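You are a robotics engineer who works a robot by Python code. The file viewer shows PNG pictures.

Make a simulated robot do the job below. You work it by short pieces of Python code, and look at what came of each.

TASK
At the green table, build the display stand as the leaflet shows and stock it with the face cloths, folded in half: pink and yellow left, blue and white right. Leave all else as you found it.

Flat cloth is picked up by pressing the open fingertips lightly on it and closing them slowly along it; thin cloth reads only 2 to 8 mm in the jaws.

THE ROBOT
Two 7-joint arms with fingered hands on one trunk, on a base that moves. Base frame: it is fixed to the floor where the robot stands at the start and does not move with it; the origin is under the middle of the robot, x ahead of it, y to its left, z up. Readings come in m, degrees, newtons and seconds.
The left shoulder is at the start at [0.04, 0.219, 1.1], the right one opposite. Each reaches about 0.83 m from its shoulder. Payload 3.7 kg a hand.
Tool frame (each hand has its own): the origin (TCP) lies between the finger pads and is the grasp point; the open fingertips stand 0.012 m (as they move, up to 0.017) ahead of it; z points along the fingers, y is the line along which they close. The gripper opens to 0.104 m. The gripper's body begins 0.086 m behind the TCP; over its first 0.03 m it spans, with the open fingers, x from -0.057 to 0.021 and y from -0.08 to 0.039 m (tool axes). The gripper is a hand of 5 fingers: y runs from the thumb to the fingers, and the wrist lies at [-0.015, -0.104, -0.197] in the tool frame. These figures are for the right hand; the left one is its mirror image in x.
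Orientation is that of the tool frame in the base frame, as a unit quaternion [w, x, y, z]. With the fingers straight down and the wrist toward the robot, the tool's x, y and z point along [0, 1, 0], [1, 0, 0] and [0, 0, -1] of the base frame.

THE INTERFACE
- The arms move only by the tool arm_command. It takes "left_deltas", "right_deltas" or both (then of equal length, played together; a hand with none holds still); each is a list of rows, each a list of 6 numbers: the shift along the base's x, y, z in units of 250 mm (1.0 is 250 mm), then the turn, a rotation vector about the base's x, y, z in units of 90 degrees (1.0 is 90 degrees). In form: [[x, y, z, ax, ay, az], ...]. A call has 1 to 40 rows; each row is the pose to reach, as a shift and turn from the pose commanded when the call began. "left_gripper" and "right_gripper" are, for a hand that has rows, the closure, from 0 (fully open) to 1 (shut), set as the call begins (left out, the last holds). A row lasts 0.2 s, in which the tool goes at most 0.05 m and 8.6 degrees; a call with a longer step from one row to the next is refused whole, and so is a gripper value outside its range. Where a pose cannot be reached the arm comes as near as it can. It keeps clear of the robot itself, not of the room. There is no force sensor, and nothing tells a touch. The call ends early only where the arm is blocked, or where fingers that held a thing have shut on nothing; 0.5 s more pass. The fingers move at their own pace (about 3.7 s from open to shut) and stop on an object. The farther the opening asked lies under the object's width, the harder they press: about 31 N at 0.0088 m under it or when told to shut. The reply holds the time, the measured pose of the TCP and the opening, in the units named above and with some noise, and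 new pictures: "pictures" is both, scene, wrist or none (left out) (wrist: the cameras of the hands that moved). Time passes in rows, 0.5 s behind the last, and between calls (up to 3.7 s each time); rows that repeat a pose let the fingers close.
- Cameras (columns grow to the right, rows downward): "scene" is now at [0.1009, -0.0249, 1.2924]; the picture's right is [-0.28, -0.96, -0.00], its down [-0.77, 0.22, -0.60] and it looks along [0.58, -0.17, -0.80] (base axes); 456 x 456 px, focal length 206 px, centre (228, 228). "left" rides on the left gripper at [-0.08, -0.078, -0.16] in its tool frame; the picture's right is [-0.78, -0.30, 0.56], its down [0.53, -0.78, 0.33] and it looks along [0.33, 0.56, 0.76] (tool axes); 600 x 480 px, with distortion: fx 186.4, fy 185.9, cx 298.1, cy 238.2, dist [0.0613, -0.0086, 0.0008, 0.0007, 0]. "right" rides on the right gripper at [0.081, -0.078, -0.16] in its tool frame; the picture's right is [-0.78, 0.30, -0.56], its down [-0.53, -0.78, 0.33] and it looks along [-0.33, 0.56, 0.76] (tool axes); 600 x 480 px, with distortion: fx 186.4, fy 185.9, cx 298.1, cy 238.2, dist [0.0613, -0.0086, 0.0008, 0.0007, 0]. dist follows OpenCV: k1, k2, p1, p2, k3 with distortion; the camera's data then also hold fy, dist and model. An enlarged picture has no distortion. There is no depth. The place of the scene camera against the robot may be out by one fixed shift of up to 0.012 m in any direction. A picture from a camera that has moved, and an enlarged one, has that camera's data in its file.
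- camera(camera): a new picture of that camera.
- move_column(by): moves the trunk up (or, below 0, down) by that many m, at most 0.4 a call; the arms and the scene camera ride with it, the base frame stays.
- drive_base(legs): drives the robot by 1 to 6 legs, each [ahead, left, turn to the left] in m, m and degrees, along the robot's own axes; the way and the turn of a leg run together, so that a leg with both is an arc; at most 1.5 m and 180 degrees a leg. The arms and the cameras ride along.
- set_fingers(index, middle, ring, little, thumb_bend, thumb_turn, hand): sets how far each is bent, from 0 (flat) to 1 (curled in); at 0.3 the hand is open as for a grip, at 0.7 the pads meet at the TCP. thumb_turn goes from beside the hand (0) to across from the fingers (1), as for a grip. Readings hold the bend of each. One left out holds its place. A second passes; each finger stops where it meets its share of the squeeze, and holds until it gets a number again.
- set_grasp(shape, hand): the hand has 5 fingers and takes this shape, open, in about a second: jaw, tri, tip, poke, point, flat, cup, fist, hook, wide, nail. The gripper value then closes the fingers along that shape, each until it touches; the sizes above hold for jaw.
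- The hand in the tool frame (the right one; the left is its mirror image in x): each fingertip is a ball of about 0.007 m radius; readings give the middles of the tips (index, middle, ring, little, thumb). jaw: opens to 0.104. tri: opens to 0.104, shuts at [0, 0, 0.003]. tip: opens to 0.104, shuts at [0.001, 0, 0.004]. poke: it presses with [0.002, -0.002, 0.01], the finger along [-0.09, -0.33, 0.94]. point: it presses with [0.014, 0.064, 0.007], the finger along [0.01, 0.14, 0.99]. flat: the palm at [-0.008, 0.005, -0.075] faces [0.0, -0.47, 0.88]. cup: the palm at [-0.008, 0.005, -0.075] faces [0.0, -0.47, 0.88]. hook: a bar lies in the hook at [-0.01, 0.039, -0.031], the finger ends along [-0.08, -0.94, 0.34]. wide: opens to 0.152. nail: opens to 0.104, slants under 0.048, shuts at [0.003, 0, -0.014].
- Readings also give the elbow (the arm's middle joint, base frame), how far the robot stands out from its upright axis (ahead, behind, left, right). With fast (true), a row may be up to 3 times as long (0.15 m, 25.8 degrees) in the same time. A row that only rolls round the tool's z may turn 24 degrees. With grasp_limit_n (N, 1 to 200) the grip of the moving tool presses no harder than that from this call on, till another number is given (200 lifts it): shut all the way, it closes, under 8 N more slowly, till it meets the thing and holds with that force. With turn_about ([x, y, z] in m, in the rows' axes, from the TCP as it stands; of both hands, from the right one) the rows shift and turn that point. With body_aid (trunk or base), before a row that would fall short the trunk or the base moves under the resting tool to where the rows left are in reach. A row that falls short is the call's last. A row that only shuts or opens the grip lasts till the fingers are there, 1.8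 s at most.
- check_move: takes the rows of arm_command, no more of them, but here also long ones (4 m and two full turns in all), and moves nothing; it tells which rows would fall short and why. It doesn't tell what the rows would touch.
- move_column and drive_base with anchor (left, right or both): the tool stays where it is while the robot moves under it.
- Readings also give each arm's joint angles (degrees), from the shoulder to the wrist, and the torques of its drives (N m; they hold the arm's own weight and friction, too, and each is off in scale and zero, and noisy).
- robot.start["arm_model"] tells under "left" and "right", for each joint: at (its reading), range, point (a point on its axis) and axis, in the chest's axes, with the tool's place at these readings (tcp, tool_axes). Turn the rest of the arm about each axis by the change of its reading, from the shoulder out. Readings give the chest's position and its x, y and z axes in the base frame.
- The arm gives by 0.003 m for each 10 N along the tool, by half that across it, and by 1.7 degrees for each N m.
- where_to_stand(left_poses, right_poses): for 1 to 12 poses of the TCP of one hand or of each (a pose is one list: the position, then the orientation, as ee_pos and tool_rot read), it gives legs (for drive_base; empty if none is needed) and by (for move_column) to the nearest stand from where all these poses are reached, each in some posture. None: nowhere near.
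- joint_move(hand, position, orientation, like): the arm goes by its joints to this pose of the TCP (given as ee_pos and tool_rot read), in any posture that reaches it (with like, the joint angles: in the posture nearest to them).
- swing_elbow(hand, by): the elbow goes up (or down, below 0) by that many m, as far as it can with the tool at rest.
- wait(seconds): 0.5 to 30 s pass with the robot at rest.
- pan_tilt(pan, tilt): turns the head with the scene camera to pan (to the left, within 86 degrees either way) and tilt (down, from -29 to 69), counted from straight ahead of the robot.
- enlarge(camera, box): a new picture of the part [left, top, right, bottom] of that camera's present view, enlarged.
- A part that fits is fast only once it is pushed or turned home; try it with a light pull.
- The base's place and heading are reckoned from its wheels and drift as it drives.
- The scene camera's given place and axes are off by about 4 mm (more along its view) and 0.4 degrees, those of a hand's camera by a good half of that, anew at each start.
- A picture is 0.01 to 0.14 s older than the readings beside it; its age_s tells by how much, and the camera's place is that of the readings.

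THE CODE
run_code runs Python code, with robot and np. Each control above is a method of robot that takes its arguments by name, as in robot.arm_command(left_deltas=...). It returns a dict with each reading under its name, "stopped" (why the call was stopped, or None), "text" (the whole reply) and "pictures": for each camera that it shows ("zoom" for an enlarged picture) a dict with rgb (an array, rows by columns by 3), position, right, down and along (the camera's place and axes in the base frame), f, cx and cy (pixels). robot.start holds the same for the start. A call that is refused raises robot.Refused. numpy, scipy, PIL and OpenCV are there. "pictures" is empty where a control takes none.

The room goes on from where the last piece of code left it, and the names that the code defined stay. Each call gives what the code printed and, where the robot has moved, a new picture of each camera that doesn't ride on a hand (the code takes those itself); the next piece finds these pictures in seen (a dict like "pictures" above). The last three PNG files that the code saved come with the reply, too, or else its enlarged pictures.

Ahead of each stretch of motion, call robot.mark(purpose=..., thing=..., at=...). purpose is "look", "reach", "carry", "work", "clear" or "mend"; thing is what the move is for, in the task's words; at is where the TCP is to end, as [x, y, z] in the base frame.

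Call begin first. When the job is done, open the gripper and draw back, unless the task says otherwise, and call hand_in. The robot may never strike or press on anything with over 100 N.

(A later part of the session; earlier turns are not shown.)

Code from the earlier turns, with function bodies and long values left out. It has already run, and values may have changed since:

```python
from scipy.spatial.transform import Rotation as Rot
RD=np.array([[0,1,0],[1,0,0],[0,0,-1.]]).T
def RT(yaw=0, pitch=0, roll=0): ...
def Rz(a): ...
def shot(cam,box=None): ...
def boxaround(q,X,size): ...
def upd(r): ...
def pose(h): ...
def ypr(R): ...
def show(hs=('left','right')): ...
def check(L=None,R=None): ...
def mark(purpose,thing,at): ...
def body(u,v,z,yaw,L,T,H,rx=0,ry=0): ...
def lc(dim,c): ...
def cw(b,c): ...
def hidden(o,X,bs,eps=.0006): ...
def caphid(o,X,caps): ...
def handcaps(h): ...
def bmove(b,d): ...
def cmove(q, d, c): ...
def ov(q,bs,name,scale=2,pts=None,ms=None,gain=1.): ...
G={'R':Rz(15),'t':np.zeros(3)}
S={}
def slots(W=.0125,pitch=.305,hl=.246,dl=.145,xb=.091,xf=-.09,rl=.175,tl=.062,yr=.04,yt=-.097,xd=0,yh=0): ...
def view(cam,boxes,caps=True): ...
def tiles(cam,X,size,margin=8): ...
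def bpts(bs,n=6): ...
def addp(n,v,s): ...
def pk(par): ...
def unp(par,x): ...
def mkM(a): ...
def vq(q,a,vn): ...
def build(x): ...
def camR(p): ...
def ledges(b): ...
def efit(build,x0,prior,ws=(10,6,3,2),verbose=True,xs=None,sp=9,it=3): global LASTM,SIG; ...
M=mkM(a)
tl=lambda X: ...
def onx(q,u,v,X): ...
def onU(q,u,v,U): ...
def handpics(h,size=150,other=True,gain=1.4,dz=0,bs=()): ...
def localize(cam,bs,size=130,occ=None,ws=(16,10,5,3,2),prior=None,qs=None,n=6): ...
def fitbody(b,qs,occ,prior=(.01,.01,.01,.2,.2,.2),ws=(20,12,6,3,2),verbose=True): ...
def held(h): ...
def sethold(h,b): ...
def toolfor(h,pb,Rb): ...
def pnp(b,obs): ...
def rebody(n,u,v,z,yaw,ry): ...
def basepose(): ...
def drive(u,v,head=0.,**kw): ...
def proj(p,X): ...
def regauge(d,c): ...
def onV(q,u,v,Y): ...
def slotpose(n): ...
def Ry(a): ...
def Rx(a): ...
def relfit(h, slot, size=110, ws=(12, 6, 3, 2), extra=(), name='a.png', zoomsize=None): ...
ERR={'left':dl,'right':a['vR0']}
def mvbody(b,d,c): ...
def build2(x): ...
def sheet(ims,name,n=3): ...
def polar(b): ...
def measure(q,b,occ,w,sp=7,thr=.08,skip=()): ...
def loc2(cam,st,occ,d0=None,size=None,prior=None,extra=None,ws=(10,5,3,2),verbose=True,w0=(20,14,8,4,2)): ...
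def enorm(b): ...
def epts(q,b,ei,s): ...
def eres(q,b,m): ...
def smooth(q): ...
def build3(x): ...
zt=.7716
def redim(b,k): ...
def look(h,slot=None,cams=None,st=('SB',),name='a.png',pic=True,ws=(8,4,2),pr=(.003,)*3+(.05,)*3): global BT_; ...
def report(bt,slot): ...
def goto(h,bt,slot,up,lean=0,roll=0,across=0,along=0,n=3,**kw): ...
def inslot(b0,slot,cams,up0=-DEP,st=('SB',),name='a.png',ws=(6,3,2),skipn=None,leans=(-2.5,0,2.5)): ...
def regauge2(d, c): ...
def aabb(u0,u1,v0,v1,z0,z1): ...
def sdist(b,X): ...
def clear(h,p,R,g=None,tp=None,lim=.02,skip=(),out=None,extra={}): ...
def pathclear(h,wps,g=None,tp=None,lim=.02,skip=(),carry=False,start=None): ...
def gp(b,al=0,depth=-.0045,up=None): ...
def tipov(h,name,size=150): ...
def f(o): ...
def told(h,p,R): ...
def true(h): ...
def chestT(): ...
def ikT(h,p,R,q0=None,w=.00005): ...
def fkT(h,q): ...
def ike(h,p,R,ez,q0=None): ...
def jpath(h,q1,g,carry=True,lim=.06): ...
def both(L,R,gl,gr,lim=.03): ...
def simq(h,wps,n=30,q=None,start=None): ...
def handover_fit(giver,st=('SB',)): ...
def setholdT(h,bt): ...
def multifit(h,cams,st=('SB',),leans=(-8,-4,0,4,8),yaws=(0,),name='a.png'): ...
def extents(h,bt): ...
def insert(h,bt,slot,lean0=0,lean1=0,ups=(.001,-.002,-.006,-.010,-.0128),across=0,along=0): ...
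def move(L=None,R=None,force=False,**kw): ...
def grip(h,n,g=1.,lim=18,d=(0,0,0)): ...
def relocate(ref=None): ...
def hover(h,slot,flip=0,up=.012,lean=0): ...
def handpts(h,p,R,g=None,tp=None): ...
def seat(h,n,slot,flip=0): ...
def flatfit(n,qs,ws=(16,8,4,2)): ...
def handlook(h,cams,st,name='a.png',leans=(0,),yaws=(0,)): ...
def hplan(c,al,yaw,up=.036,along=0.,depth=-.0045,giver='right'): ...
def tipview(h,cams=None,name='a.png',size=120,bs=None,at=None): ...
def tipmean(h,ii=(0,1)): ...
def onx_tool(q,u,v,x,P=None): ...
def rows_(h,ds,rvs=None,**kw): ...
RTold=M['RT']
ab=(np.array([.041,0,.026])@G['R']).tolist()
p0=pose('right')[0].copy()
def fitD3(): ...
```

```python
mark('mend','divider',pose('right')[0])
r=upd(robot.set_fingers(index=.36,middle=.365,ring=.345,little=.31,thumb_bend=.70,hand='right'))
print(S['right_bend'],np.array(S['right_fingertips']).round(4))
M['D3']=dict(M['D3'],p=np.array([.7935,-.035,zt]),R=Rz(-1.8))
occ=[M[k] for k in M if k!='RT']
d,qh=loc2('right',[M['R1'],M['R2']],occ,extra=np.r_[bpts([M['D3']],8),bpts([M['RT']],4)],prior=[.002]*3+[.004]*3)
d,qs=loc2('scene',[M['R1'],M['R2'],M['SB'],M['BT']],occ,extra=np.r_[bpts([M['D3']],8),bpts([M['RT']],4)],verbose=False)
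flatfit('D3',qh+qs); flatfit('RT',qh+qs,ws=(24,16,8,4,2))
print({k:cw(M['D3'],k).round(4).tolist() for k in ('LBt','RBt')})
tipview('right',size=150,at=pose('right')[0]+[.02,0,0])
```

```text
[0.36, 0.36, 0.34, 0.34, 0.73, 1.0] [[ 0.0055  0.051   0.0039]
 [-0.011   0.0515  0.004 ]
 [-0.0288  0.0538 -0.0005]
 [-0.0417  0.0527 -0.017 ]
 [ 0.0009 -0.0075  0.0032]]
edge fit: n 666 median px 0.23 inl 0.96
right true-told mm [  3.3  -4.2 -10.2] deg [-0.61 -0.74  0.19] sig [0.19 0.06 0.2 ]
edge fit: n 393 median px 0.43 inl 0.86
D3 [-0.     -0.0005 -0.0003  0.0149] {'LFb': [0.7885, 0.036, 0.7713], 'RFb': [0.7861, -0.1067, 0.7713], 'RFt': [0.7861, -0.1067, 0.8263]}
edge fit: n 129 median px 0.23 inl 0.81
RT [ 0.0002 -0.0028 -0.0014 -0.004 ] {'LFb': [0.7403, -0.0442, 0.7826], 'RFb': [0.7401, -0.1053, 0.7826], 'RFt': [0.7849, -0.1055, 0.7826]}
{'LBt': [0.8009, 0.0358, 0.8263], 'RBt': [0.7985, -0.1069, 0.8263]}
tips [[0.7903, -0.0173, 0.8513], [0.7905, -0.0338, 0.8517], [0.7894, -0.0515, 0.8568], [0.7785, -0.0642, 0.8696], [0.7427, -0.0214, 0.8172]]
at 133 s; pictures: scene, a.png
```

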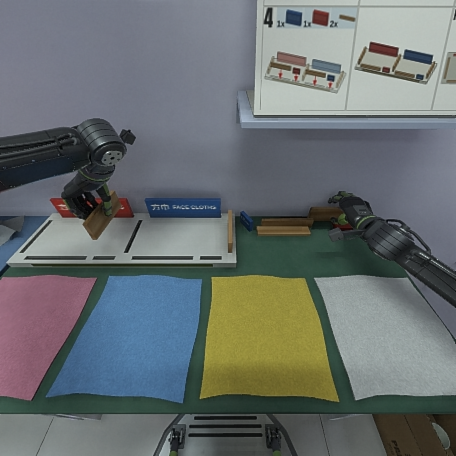

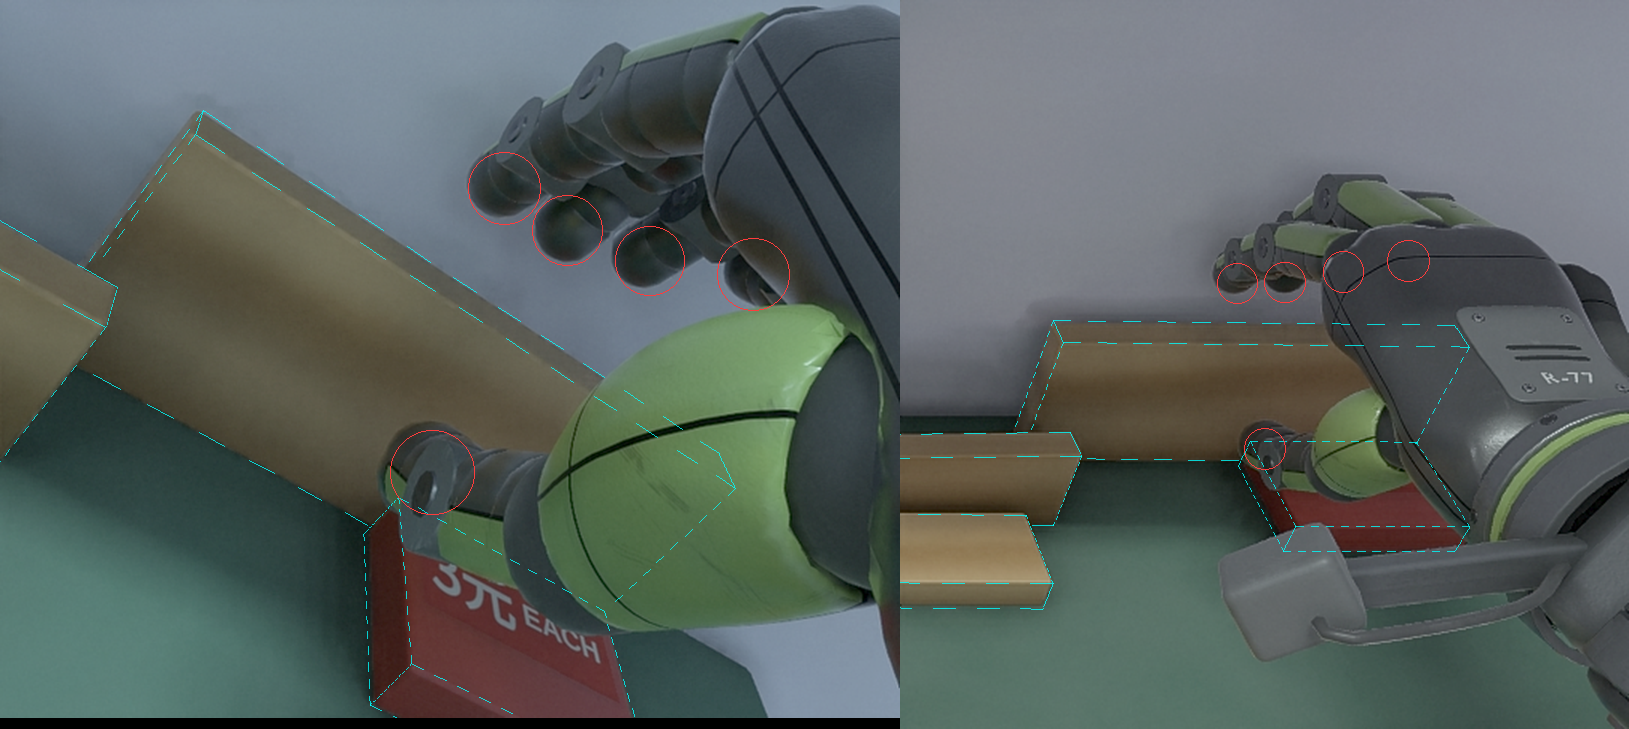

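```python
p0=pose('right')[0].copy()
mark('reach','divider',p0+[.015,0,-.02])
rows_('right',[(.008,0,-.002),(.0135,0,-.006),(.0148,0,-.012),(.0148,0,-.018),(.0148,0,-.021)])
print((pose('right')[0]-p0).round(4),S['right_bend'],np.array(S['right_fingertips']).round(4))
tipview('right',size=110,at=pose('right')[0]+[.035,0,0.01])
```

```text
right T [ 0.7573 -0.0181  0.8147] ypr [-1.2  35.83  0.23] w 0.0437 q [34.8, 56.0, -41.1, 96.6, 8.1, -34.0, 58.6] elbow [ 0.29 -0.15  0.91]
[ 0.0138  0.0001 -0.0197] [0.36, 0.36, 0.34, 0.34, 0.73, 1.0] [[ 0.0051  0.0503  0.0041]
 [-0.011   0.0508  0.0031]
 [-0.0288  0.0538 -0.0005]
 [-0.0431  0.0527 -0.0162]
 [ 0.0009 -0.0075  0.0032]]
tips [[0.8035, -0.0176, 0.8312], [0.8031, -0.0337, 0.8324], [0.8031, -0.0515, 0.8372], [0.7926, -0.0655, 0.8493], [0.7565, -0.0213, 0.7975]]
at 134 s; pictures: scene, a.png
```

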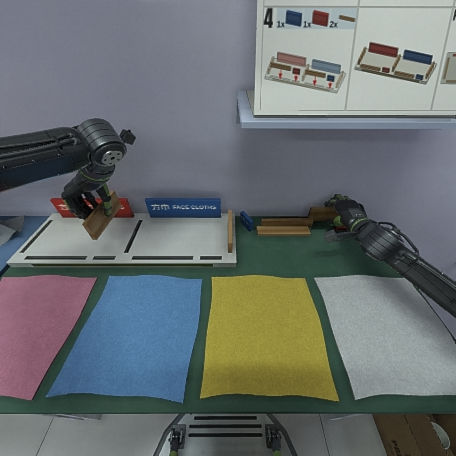

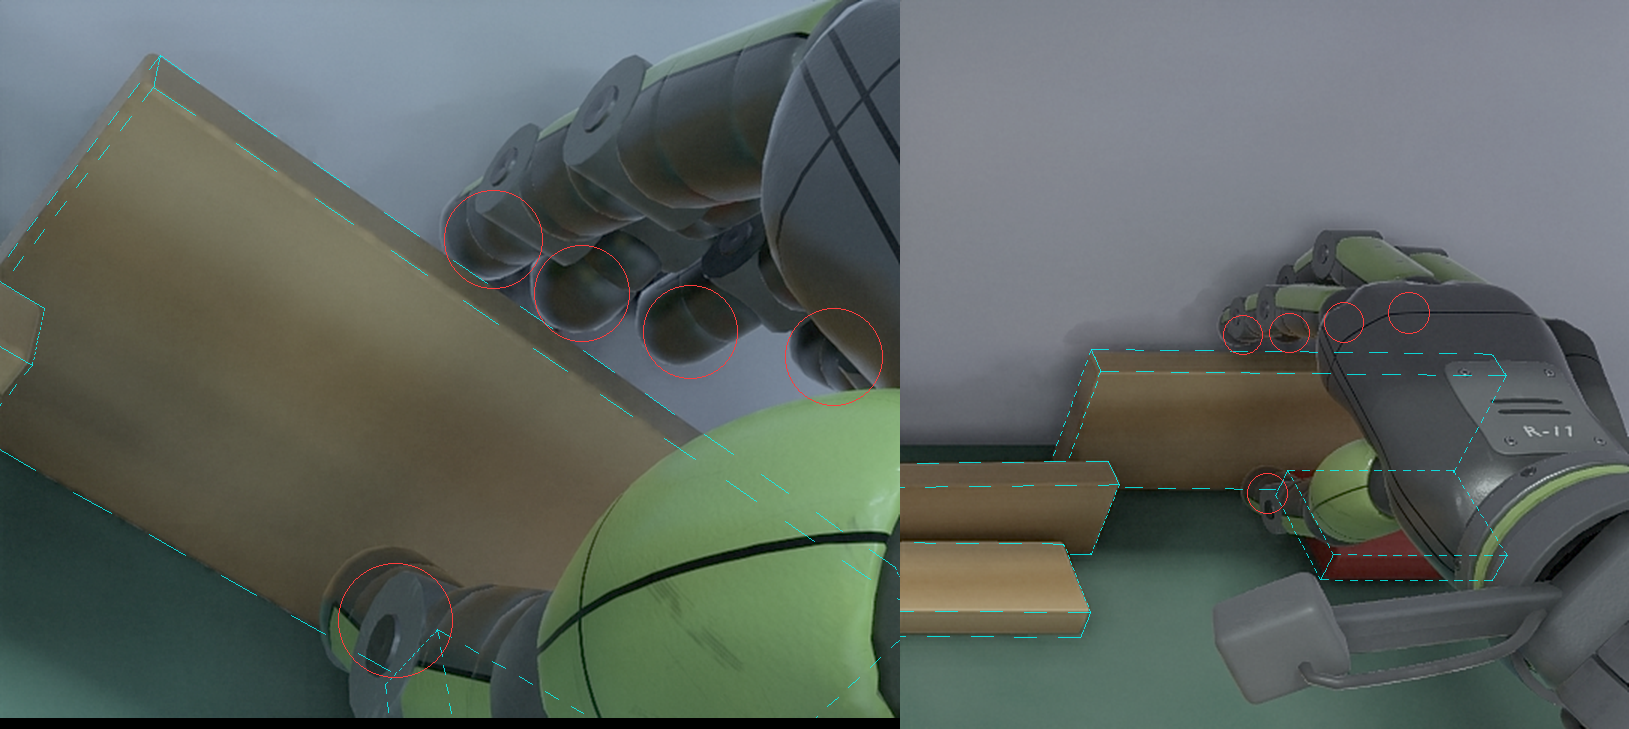

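```python
p0=pose('right')[0].copy()
mark('reach','divider',p0+[-.001,0,-.012])
rows_('right',[(-.002,0,-.001),(-.0025,0,-.005),(-.0028,0,-.009),(-.003,0,-.012)])
print((pose('right')[0]-p0).round(4),S['right_bend'],np.array(S['right_fingertips']).round(4))
tipview('right',size=110,at=pose('right')[0]+[.035,0,0.01])
```

```text
right T [ 0.7556 -0.0185  0.8013] ypr [-1.27 35.5   0.2 ] w 0.0435 q [32.8, 55.3, -40.4, 96.0, 6.0, -33.1, 59.6] elbow [ 0.28 -0.15  0.91]
[-0.0018 -0.0004 -0.0134] [0.36, 0.36, 0.34, 0.34, 0.73, 1.0] [[ 0.0059  0.0498  0.0045]
 [-0.011   0.0508  0.0031]
 [-0.0288  0.0538 -0.0005]
 [-0.0423  0.0537 -0.0175]
 [ 0.0009 -0.0075  0.0032]]
tips [[0.8018, -0.0173, 0.8169], [0.8015, -0.0341, 0.8188], [0.8015, -0.0519, 0.8236], [0.7911, -0.0651, 0.8373], [0.7547, -0.0217, 0.7841]]
at 135 s; pictures: scene, a.png
```

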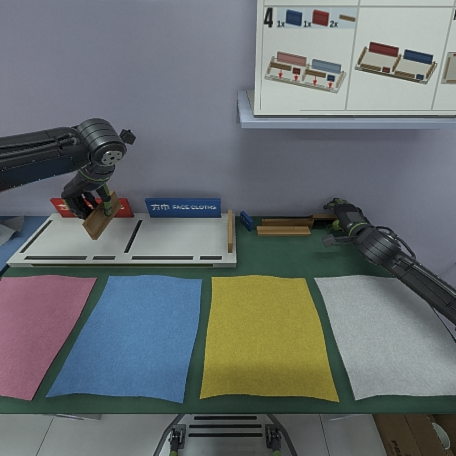

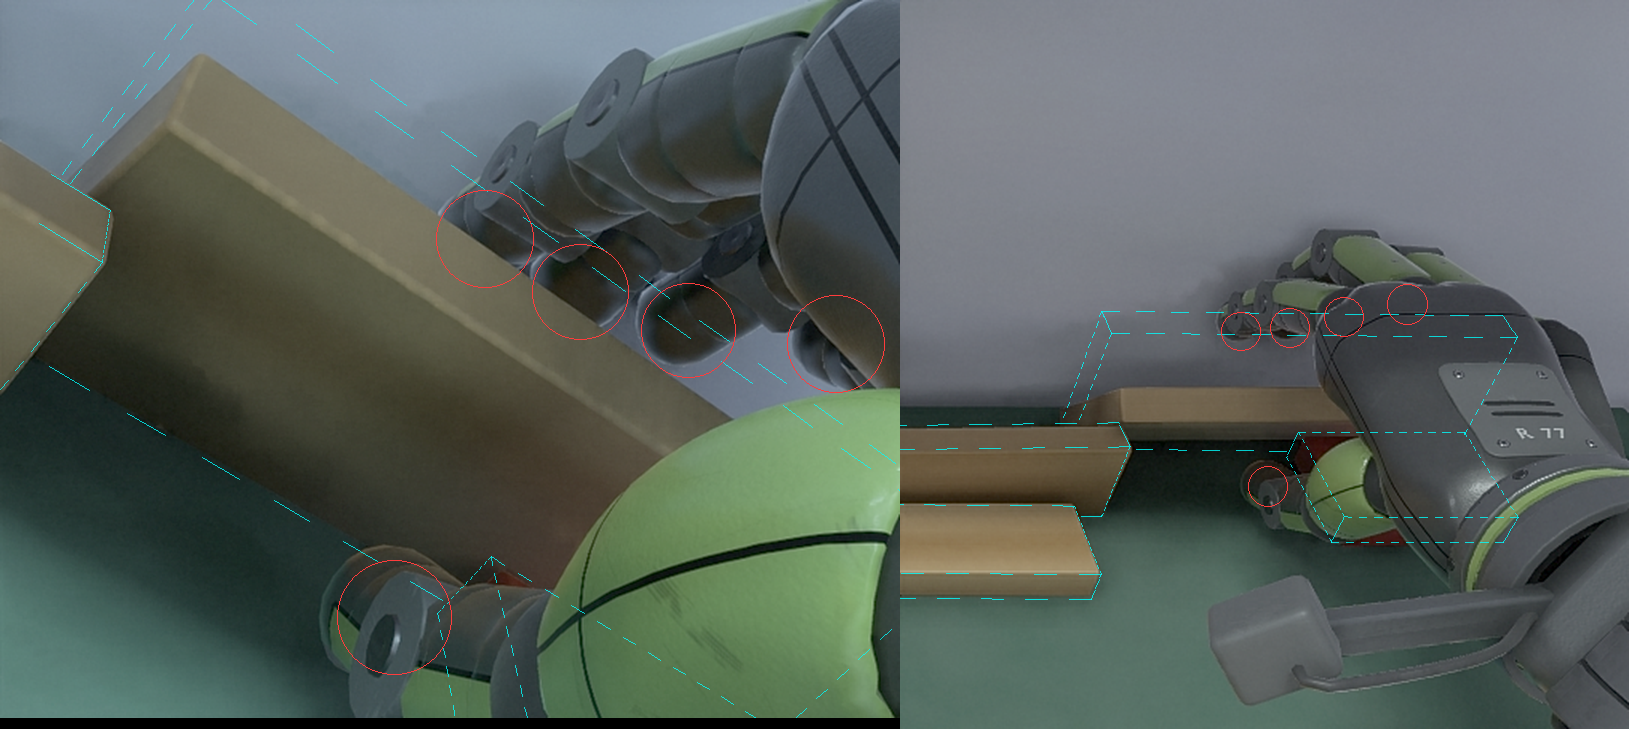

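```python
occ=[M[k] for k in M if k not in('D3',)]
b0=dict(M['D3']); piv=np.array([.7873,-.035,zt])
cands=[mvbody(b0,np.r_[du,0,0,0,np.radians(-a),0],piv) for a in(28,34,40) for du in(0,.005)]
d,qh=loc2('right',[M['R1'],M['R2']],occ+[cands[2]],extra=bpts([cands[2]],8),prior=[.002]*3+[.004]*3)
d,qs=loc2('scene',[M['R1'],M['R2'],M['SB'],M['BT']],occ+[cands[2]],extra=bpts([cands[2]],8),verbose=False)
best=None
for c_ in cands:
    b_=fitbody(c_,qh+qs,occ,prior=(.004,.003,.003,.02,.1,.06),ws=(24,16,8,4,2),verbose=False)
    rs=np.concatenate([eres(q,b_,m[0]) for q,m in zip(qh+qs,LASTM)]); sc=np.exp(-(rs/.7)**2).sum(); print(round(sc),len(rs),b_['p'].round(4),Rot.from_matrix(b_['R']).as_euler('ZYX',degrees=True).round(1))
    if best is None or sc>best[0]: best=(sc,b_)
M['D3']=best[1]
print({k:cw(M['D3'],k).round(4).tolist() for k in ('LFb','RFb','LFt','RFt','LBt','RBt','RBb')})
pt,Rt_=true('right'); print('in tool',(Rt_.T@(M['D3']['p']-pt)).round(4),Rot.from_matrix(RD@Rt_.T@M['D3']['R']).as_euler('ZYX',degrees=True).round(1))
tipview('right',size=170,at=pose('right')[0]+[.02,0.01,0.0])
```

```text
edge fit: n 708 median px 0.14 inl 0.91
right true-told mm [ 2.7 -3.6 -9.5] deg [-0.73 -0.51  0.18] sig [0.3  0.06 0.14]
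182 218 [ 0.7986 -0.0336  0.7747] [  0.6 -41.3   0.1]
69 92 [ 0.798  -0.035   0.7752] [  1.1 -29.7   0.7]
168 217 [ 0.798  -0.034   0.7749] [  0.1 -41.3  -0.3]
178 217 [ 0.7986 -0.0337  0.7747] [  0.5 -41.3   0.1]
168 217 [ 0.798  -0.0342  0.775 ] [ -0.  -41.5  -0.3]
175 222 [ 0.7985 -0.0338  0.7748] [  0.4 -41.4   0. ]
{'LFb': [0.7931, 0.0377, 0.7707], 'RFb': [0.7948, -0.1051, 0.7705], 'LFt': [0.7568, 0.0372, 0.812], 'RFt': [0.7585, -0.1056, 0.8118], 'LBt': [0.7661, 0.0373, 0.8202], 'RBt': [0.7678, -0.1055, 0.82], 'RBb': [0.8041, -0.105, 0.7786]}
in tool [-0.0107  0.0226  0.0377] [ 0.8 -5.3  1.5]
tips [[0.8013, -0.0167, 0.8174], [0.801, -0.0336, 0.8192], [0.801, -0.0513, 0.8241], [0.7907, -0.0645, 0.8379], [0.7541, -0.0212, 0.7848]]
at 135 s; pictures: a.png
```

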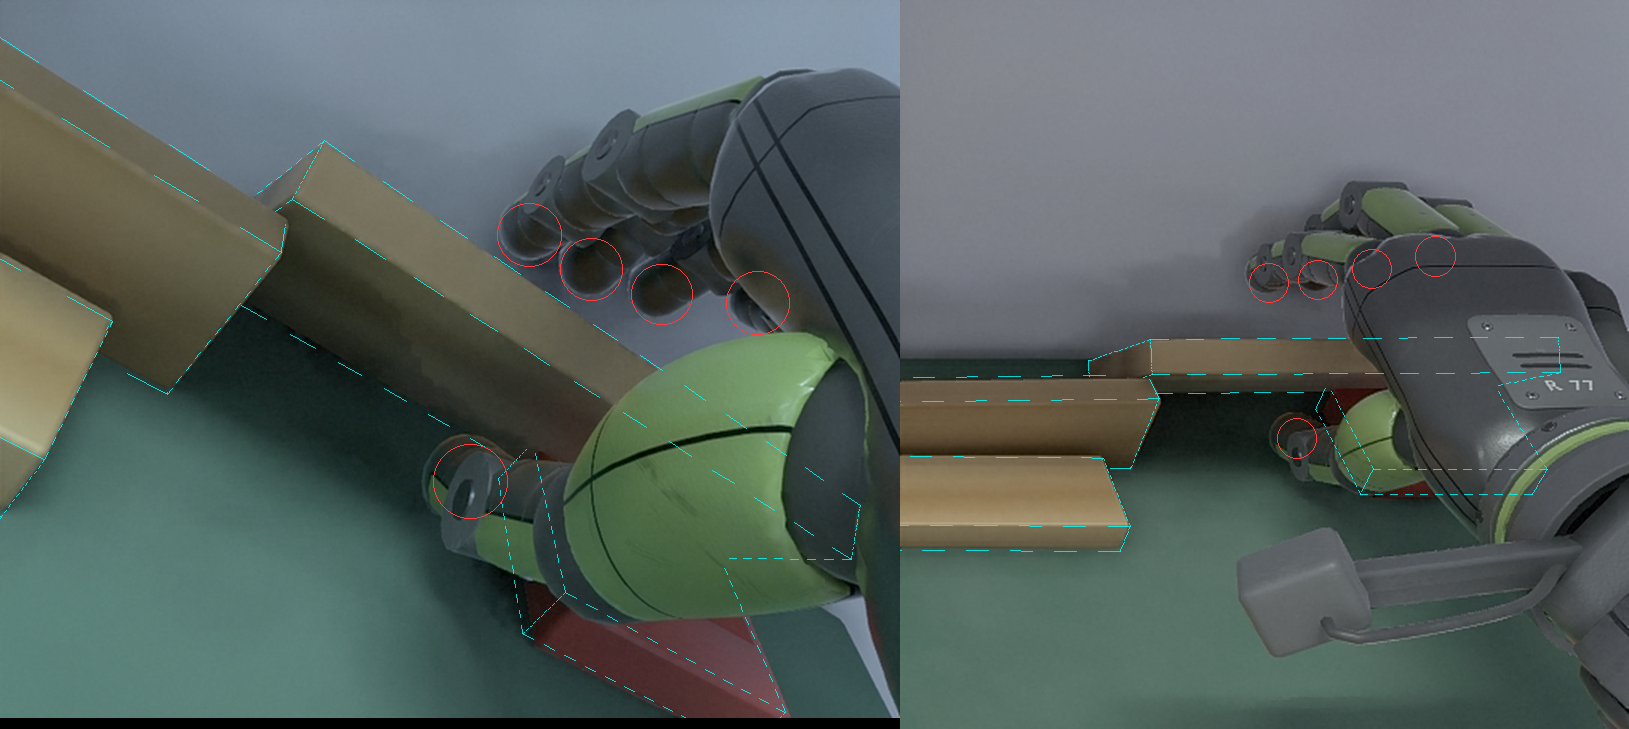

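```python
pt,Rt_=true('right'); yv=Rt_[:,1]
mark('reach','divider',pose('right')[0]+yv*.018)
ds=[(0,0,0)]*2+[tuple(yv*.018*s) for s in np.linspace(0,1,11)[1:]]+[tuple(yv*.018)]*4
rows_('right',ds,right_gripper=1.,grasp_limit_n=18)
print(S['right_bend'],np.array(S['right_fingertips']).round(4))
tipview('right',size=170,at=pose('right')[0]+[.01,0.01,0.0])
```

```text
right T [ 0.7699 -0.0184  0.8119] ypr [-1.16 35.62  0.09] w 0.0141 q [37.5, 54.7, -43.3, 93.4, 8.7, -32.9, 58.1] elbow [ 0.3  -0.14  0.92]
[0.6, 0.6, 0.6, 0.45, 0.76, 1.0] [[ 0.0063  0.0212  0.0044]
 [-0.011   0.0209  0.0026]
 [-0.0268  0.0205  0.0006]
 [-0.0431  0.0408 -0.0119]
 [ 0.     -0.0009  0.0005]]
tips [[0.7924, -0.016, 0.8112], [0.7908, -0.0332, 0.8127], [0.7891, -0.049, 0.8143], [0.7978, -0.0652, 0.8365], [0.7722, -0.0221, 0.8014]]
at 141 s; pictures: scene, a.png
```

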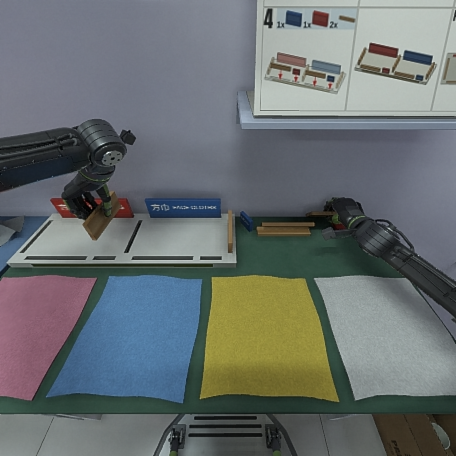

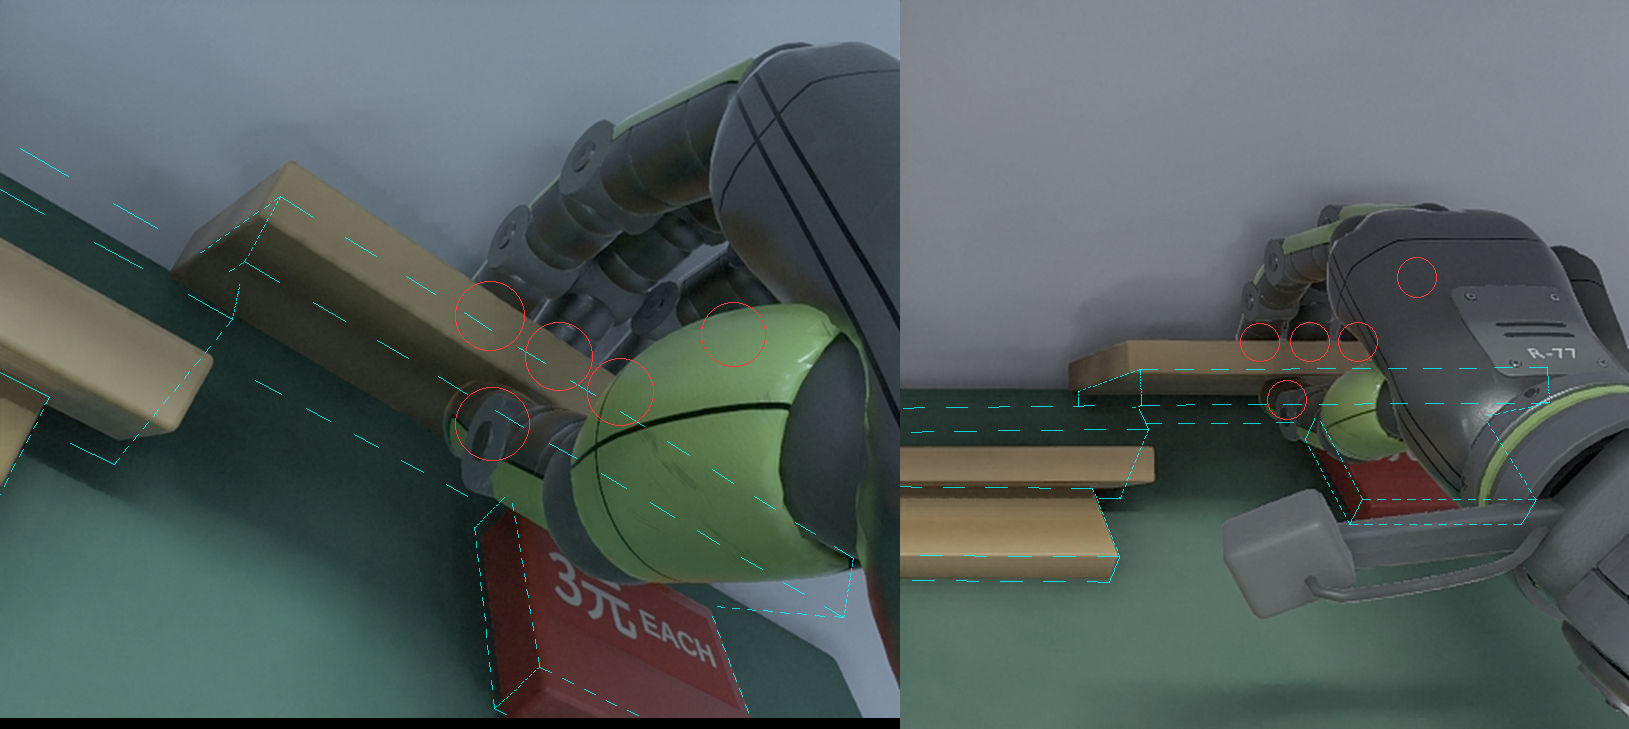

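```python
pt,Rt_=true('right')
b=M.pop('D3'); b=dict(b,p=b['p']+Rt_[:,1]*.008); setholdT('right',b)
R2old=dict(M['R2']); M['R2']=mvbody(R2old,np.r_[0,0,0,np.radians(-42)*R2old['R'][:,1]],(cw(R2old,'LFb')+cw(R2old,'RFb'))/2)
pr,Rr=pose('right')
mark('carry','divider',pr+[-.06,0,.06])
move(R=[(pr+[-.008,0,.02],Rr),(pr+[-.03,0,.045],RT(0,28)),(pr+[-.07,0,.062],RT(2,18))],step=.02,nmin=5)
print(S['right_bend'],np.array(S['right_fingertips']).round(4))
q=shot('right'); bt=mvbody(held('right'),ERR['right'],pose('right')[0]); ov(cmove(q,ERR['right'],q['tool'][0]),list(M.values())+[bt],'a.png',2,gain=1.3)
q=shot('scene'); z=shot('scene',boxaround(q,[[.74,.05,.8]],130)); ov(cmove(z,ERR['scene'],np.array(z['position'])),list(M.values())+[bt],'b.png',2,gain=1.5)
```

```text
right T [ 0.7003 -0.0182  0.8744] ypr [ 1.88 17.86  0.02] w 0.0141 q [52.5, 67.0, -48.6, 106.1, 46.5, -53.4, 39.3] elbow [ 0.29 -0.18  0.99]
[0.59, 0.6, 0.62, 0.45, 0.76, 1.0] [[ 0.0063  0.0212  0.0044]
 [-0.0095  0.0214  0.0037]
 [-0.0278  0.0191 -0.0016]
 [-0.0431  0.0408 -0.0119]
 [ 0.0015 -0.0005  0.0005]]
at 143 s; pictures: scene, a.png, b.png
```

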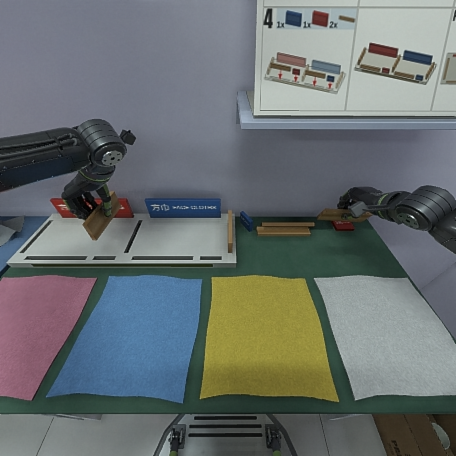

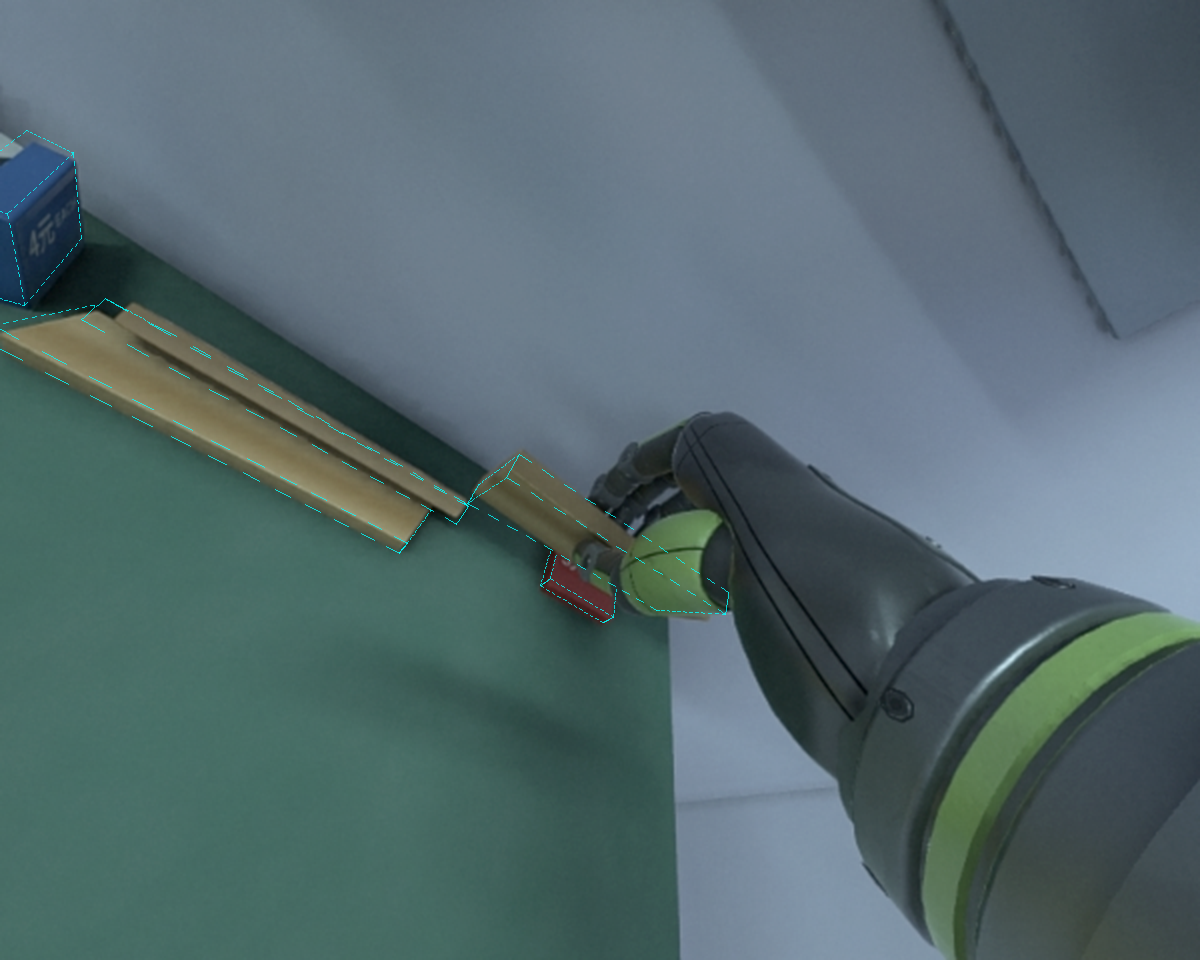

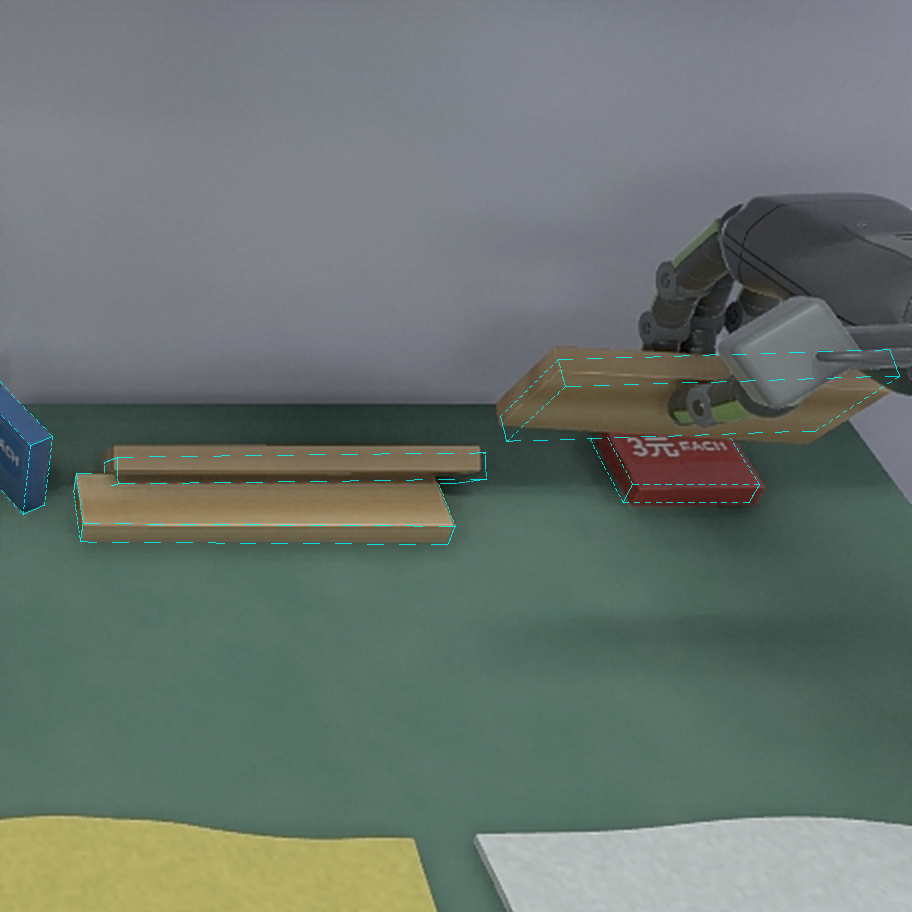

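```python
bt=mvbody(held('right'),ERR['right'],pose('right')[0]); occ=list(M.values())+[bt]
d,qs=loc2('scene',[M['R1'],M['SB'],M['BT'],M['BH'],M['D1']],occ,extra=np.r_[bpts([M['R2']],8),bpts([M['RT']],4)])
d,qh=loc2('right',[M['R1'],M['BT'],M['RT']],occ,extra=np.r_[bpts([M['R2']],8)])
best=None
for a in(25,33,42):
    c_=mvbody(R2old,np.r_[0,0,0,np.radians(-a)*R2old['R'][:,1]],(cw(R2old,'LFb')+cw(R2old,'RFb'))/2)
    b_=fitbody(c_,qh+qs,[M[k] for k in M if k!='R2'],prior=(.004,.003,.002,.01,.1,.04),ws=(16,8,4,2),verbose=False)
    rs=np.concatenate([eres(q,b_,m[0]) for q,m in zip(qh+qs,LASTM)]); sc=np.exp(-(rs/.7)**2).sum(); print(round(sc),len(rs),b_['p'].round(4),Rot.from_matrix(b_['R']).as_euler('ZYX',degrees=True).round(1))
    if best is None or sc>best[0]: best=(sc,b_)
M['R2']=best[1]; print({k:cw(M['R2'],k).round(4).tolist() for k in ('LFb','RFb','LFt','RFt','LBt','RBt','RBb')})
flatfit('RT',qh+qs)
bt=multifit('right',['right','scene'],st=('R1','R2','BT','RT'),leans=(-5,5,12),yaws=(0,-5))
```

```text
edge fit: n 2742 median px 0.14 inl 0.96
scene true-told mm [-0.5 -3.2 -1.1] deg [-0.16 -0.08 -0.02] sig [0.19 0.23 0.29]
edge fit: n 483 median px 0.51 inl 0.7
right true-told mm [ 2.7 -2.9 -6.7] deg [-0.73 -0.83  0.39] sig [0.2  0.22 0.15]
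356 598 [0.7641 0.1209 0.7705] [  0.3 -38.8   0.5]
344 572 [0.7631 0.1211 0.772 ] [  0.3 -39.3   0.4]
143 238 [0.7595 0.1231 0.7789] [  1.1 -45.5   0.5]
{'LFb': [0.7584, 0.2076, 0.7672], 'RFb': [0.7602, 0.0342, 0.7661], 'LFt': [0.7372, 0.2072, 0.7936], 'RFt': [0.739, 0.0338, 0.7924], 'LBt': [0.7468, 0.2072, 0.8013], 'RBt': [0.7486, 0.0338, 0.8002], 'RBb': [0.7698, 0.0342, 0.7738]}
edge fit: n 120 median px 0.25 inl 0.77
RT [-0.0016  0.0002 -0.0001  0.0293] {'LFb': [0.7378, -0.0447, 0.7825], 'RFb': [0.7394, -0.1058, 0.7825], 'RFt': [0.7842, -0.1046, 0.7825]}
score 185 273 in hand [-10.5  16.   46.3] [-4.54 -6.4   3.08]
at 143 s; pictures: a.png
```

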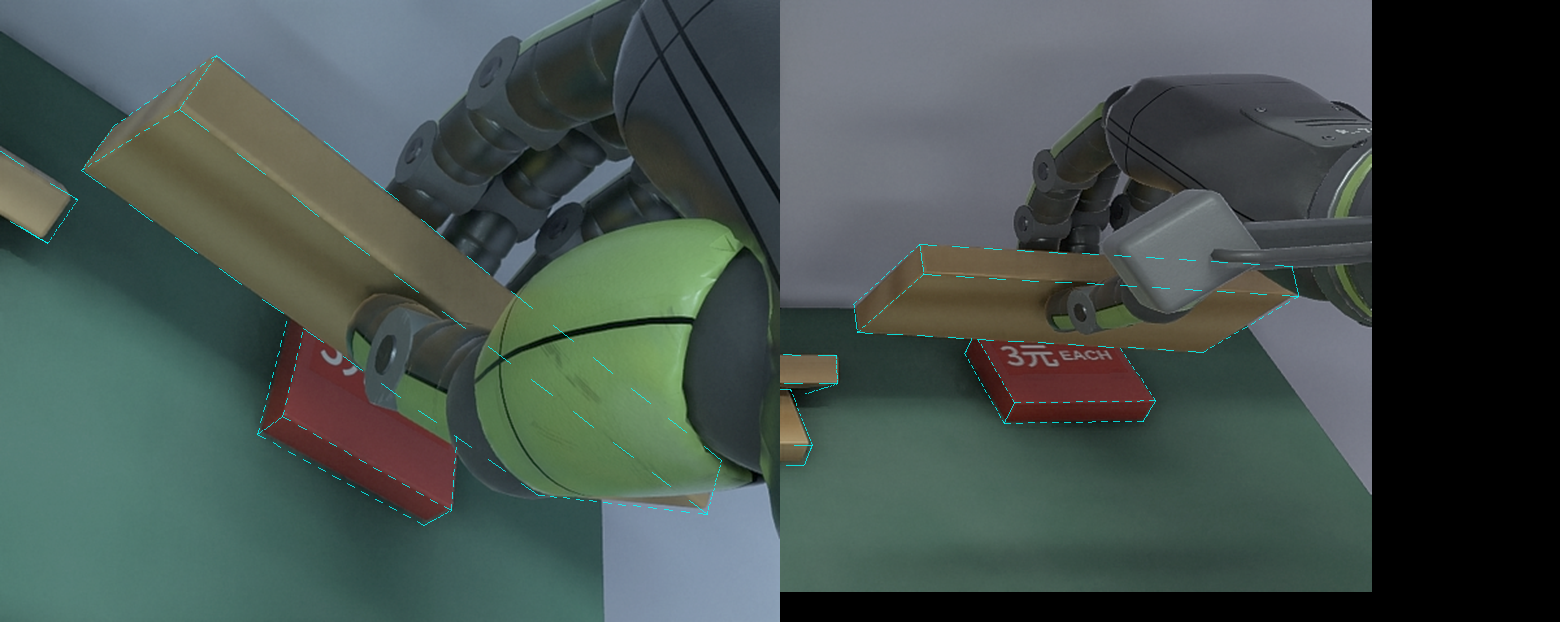

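```python
dv=np.array([0,.26,0])
for h in('left','right'):
    p,R=pose(h); pathclear(h,[(p+dv,R)],tp=S[h+'_fingertips'],carry=True,lim=.04)
HL=hover('left','Dl',0,.012); HR=hover('right','Dm',0,.012); print(HL[0].round(3),ypr(HL[1]),HR[0].round(3),ypr(HR[1]))
pr,Rr=pose('right')
WR=[(np.array([.66,.40,.90])-dv,RT(35,8)),(np.array([.68,.57,.885])-dv,RT(80,0)),(HR[0]-dv,HR[1])]
WL=[(HL[0]-dv,HL[1])]
simq('right',WR); simq('left',WL); check(WL,WR)
pathclear('right',[(w[0]+dv,w[1]) for w in WR],tp=S['right_fingertips'],carry=True,lim=.04,start=(pr+dv,Rr))
print(clear('left',HL[0]+ERR['left'][:3]-[0,0,.024],HL[1],tp=S['left_fingertips'],lim=.04))
```

```text
clearance mm {'part-RH': (36.3, '', 0.0)}
clearance mm {'part-R2': (27.4, '', 1.0), 'part-R1': (37.8, '', 0.59), 'part-BT': (11.3, '', 1.0), 'part-D1': (8.2, '', 1.0), 'part-SB': (37.9, '', 1.0)}
[0.694 0.92  0.844] [78.7207  2.7439  0.4716] [0.681 0.611 0.859] [93.915  -5.8001 -1.8104]
right end q [ 78.   9. -64.  59.  89. -82. -48.] elbow [0.48 0.08 1.  ] min elbow z 0.98
left end q [  98.   38. -108.   81.   65. -100.  121.] elbow [0.43 0.73 1.09] min elbow z 1.09
every row is in reach
left fingertips at the last pose, as now bent (base frame): [[0.851, 0.457, 0.84], [0.836, 0.462, 0.84], [0.821, 0.469, 0.844], [0.808, 0.475, 0.856], [0.837, 0.44, 0.84]]
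right fingertips at the last pose, as now bent (base frame): [[0.746, 0.179, 0.853], [0.761, 0.176, 0.855], [0.779, 0.171, 0.859], [0.797, 0.19, 0.869], [0.746, 0.157, 0.858]]
clearance mm {'part-R1': (37.8, '', 0.0), 'part-R2': (27.4, '', 0.0), 'part-BT': (11.3, '', 0.0), 'part-SB': (10.9, '', 1.0), 'part-D1': (-2.2, '', 0.02), 'D1': (37.4, 'th', 0.12), 'shelf': (-1.3, 'wristbig', 0.41), 'leaflet': (25.9, 'wristbig', 0.39), 'part-BH': (11.0, '', 0.9), 'part-RH': (26.8, '', 1.0), 'part-table': (33.0, '', 1.0)}
{'SB': (11.3, 'f1'), 'table': (33.4, 'f1'), 'wall': (32.4, 'cam')}
at 143 s; pictures: scene
```

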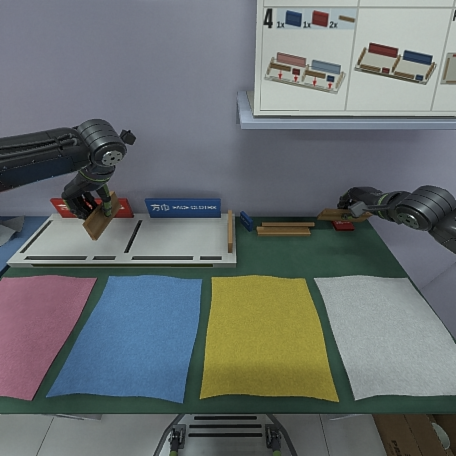

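```python
pr,Rr=pose('right')
W0=[(np.array([.645,.04,.905]),RT(6,16)),(np.array([.61,.13,.92]),RT(14,12))]
simq('right',W0); pathclear('right',W0,tp=S['right_fingertips'],carry=True,lim=.04)
pathclear('right',[(W0[-1][0]+dv,W0[-1][1])],tp=S['right_fingertips'],carry=True,lim=.04,start=W0[-1])
mark('carry','divider',W0[-1][0]+dv)
move(R=W0)
drive(.123,.59)
relocate(); show()
```

```text
right end q [ 62.  58. -50. 127.  52. -77.  46.] elbow [ 0.33 -0.15  0.99] min elbow z 0.99
clearance mm {'part-R2': (37.0, '', 0.0)}
clearance mm {'part-D1': (28.2, '', 1.0)}
right T [0.6098 0.1305 0.9206] ypr [14.23 12.35 -0.01] w 0.0138 q [62.6, 58.8, -50.5, 127.5, 51.8, -76.5, 46.9] elbow [ 0.33 -0.16  0.99]
base (array([0.1256, 0.5895]), np.float64(0.3104883315127136))
edge fit: n 2327 median px 0.21 inl 0.98
scene true-told mm [-1.3 -0.9 -1.2] deg [-0.16 -0.08  0.22] sig [0.19 0.36 0.29]
drift [-1.4  6.8  0.   0.   0.  -1.4] base (array([0.1242, 0.5964]), np.float64(0.23013673710287996))
left T [0.6672 0.9253 0.9097] ypr [77.87  0.08  0.14] w 0.0026 q [105.6, 42.5, -104.4, 88.4, 69.4, -105.8, 118.3] elbow [0.41 1.01 1.12]
right T [0.6074 0.4003 0.9204] ypr [14.26 12.1  -0.27] w 0.0136 q [62.7, 58.6, -50.5, 127.4, 51.9, -76.8, 46.8] elbow [0.33 0.11 0.99]
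at 147 s; pictures: scene, 1709_zoom.png, 1710_zoom.png, 1711_zoom.png
```

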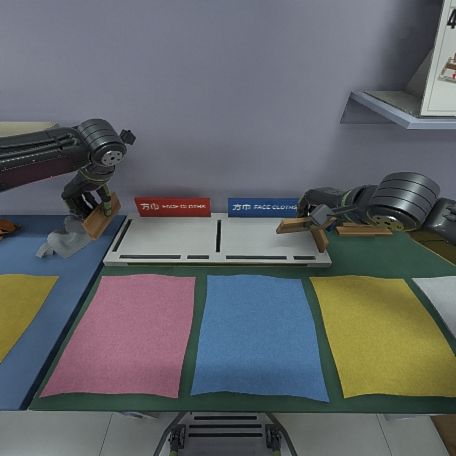

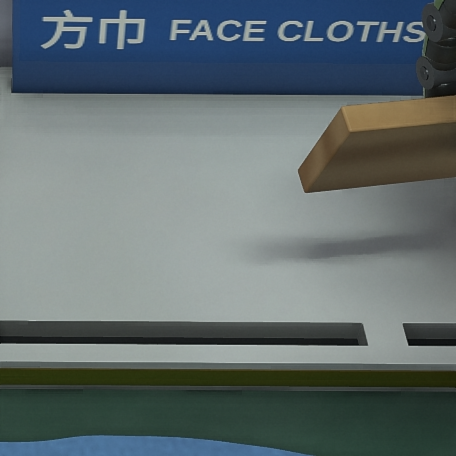

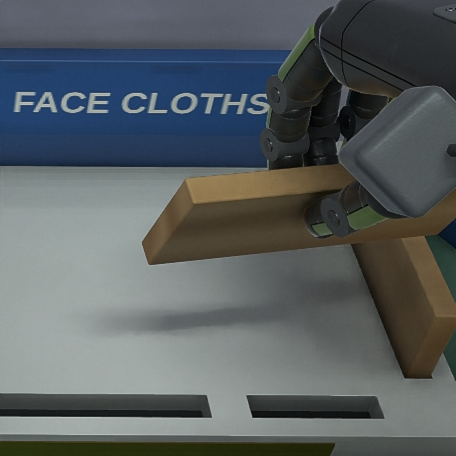

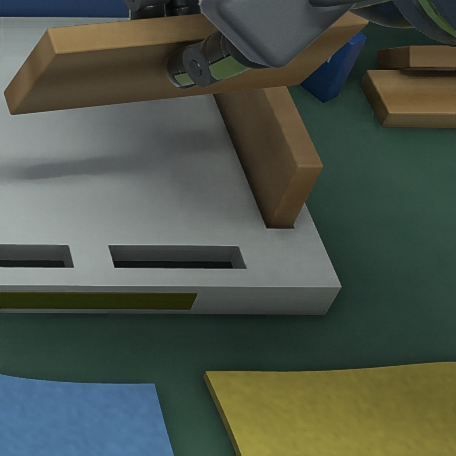

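```python
ERR['right']=np.array([0,.002,-.006,0,0,0.])
HL=hover('left','Dl',0,.014); HR=hover('right','Dm',0,.018)
WR=[(np.array([.63,.51,.915]),RT(45,4)),(np.array([.665,.595,.895]),RT(85,-4)),HR]; WL=[(HL[0]+[-.01,0,.025],HL[1]),HL]
simq('right',WR); pathclear('right',WR,tp=S['right_fingertips'],carry=True,lim=.03); pathclear('left',WL,tp=S['left_fingertips'],carry=True,lim=.03); both(WL,WR,None,None)
mark('carry','divider',HR[0])
move(L=WL,R=WR)
STT=('SB','RH','BH','D1')
btL=multifit('left',['left','scene'],st=STT,leans=(-3,3),name='a.png'); report(btL,'Dl')
btR=multifit('right',['right','scene'],st=STT,leans=(-4,0,4),name='b.png'); report(btR,'Dm'); print(ERR)
```

```text
right end q [ 78.  10. -63.  60.  88. -83. -50.] elbow [0.48 0.34 1.01] min elbow z 0.99
clearance mm {'part-D1': (29.9, '', 0.0), 'part-BH': (24.8, '', 0.96), 'part-SB': (18.0, '', 1.0), 'part-RH': (26.6, '', 1.0)}
clearance mm {'part-SB': (13.9, '', 1.0), 'part-RH': (26.8, '', 1.0)}
{'hands': (108.1, 'wristbig/palm', 0.95), 'left-part': (168.4, 'wristbig', 0.9), 'right-part': (248.5, 'f3', 1.0)}
left T [0.6937 0.9188 0.8456] ypr [78.56  2.7   0.53] w 0.0026 q [97.7, 36.9, -106.1, 81.1, 64.3, -101.1, 120.8] elbow [0.43 0.99 1.09]
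right T [0.6832 0.6046 0.8647] ypr [94.22 -6.77 -2.63] w 0.0136 q [77.7, 9.9, -61.3, 60.8, 86.8, -84.3, -49.1] elbow [0.48 0.34 1.  ]
score 238 323 in hand [-1.1 -3.4 36.7] [6.84 0.21 0.06]
part vs slot mm (across,along,up) [-0.17 -0.37 12.37] yaw,lean,roll [-4.2  -2.58 -0.19] | ends across [5.07, -5.4] up [12.1, 12.6]
score 229 342 in hand [-11.4  16.   47.4] [-4.06 -6.38  3.31]
part vs slot mm (across,along,up) [-5.1  -4.4  18.81] yaw,lean,roll [1.14 1.01 0.12] | ends across [-6.52, -3.68] up [19.0, 18.7]
{'left': array([ 0.0009,  0.006 , -0.0027,  0.0002, -0.0079,  0.0062]), 'right': array([ 0.0032, -0.0015, -0.0036, -0.0142, -0.0019,  0.0112]), 'scene': array([ 0.0001, -0.0065, -0.0015, -0.0037, -0.0017,  0.0049])}
at 151 s; pictures: scene, a.png, b.png
```

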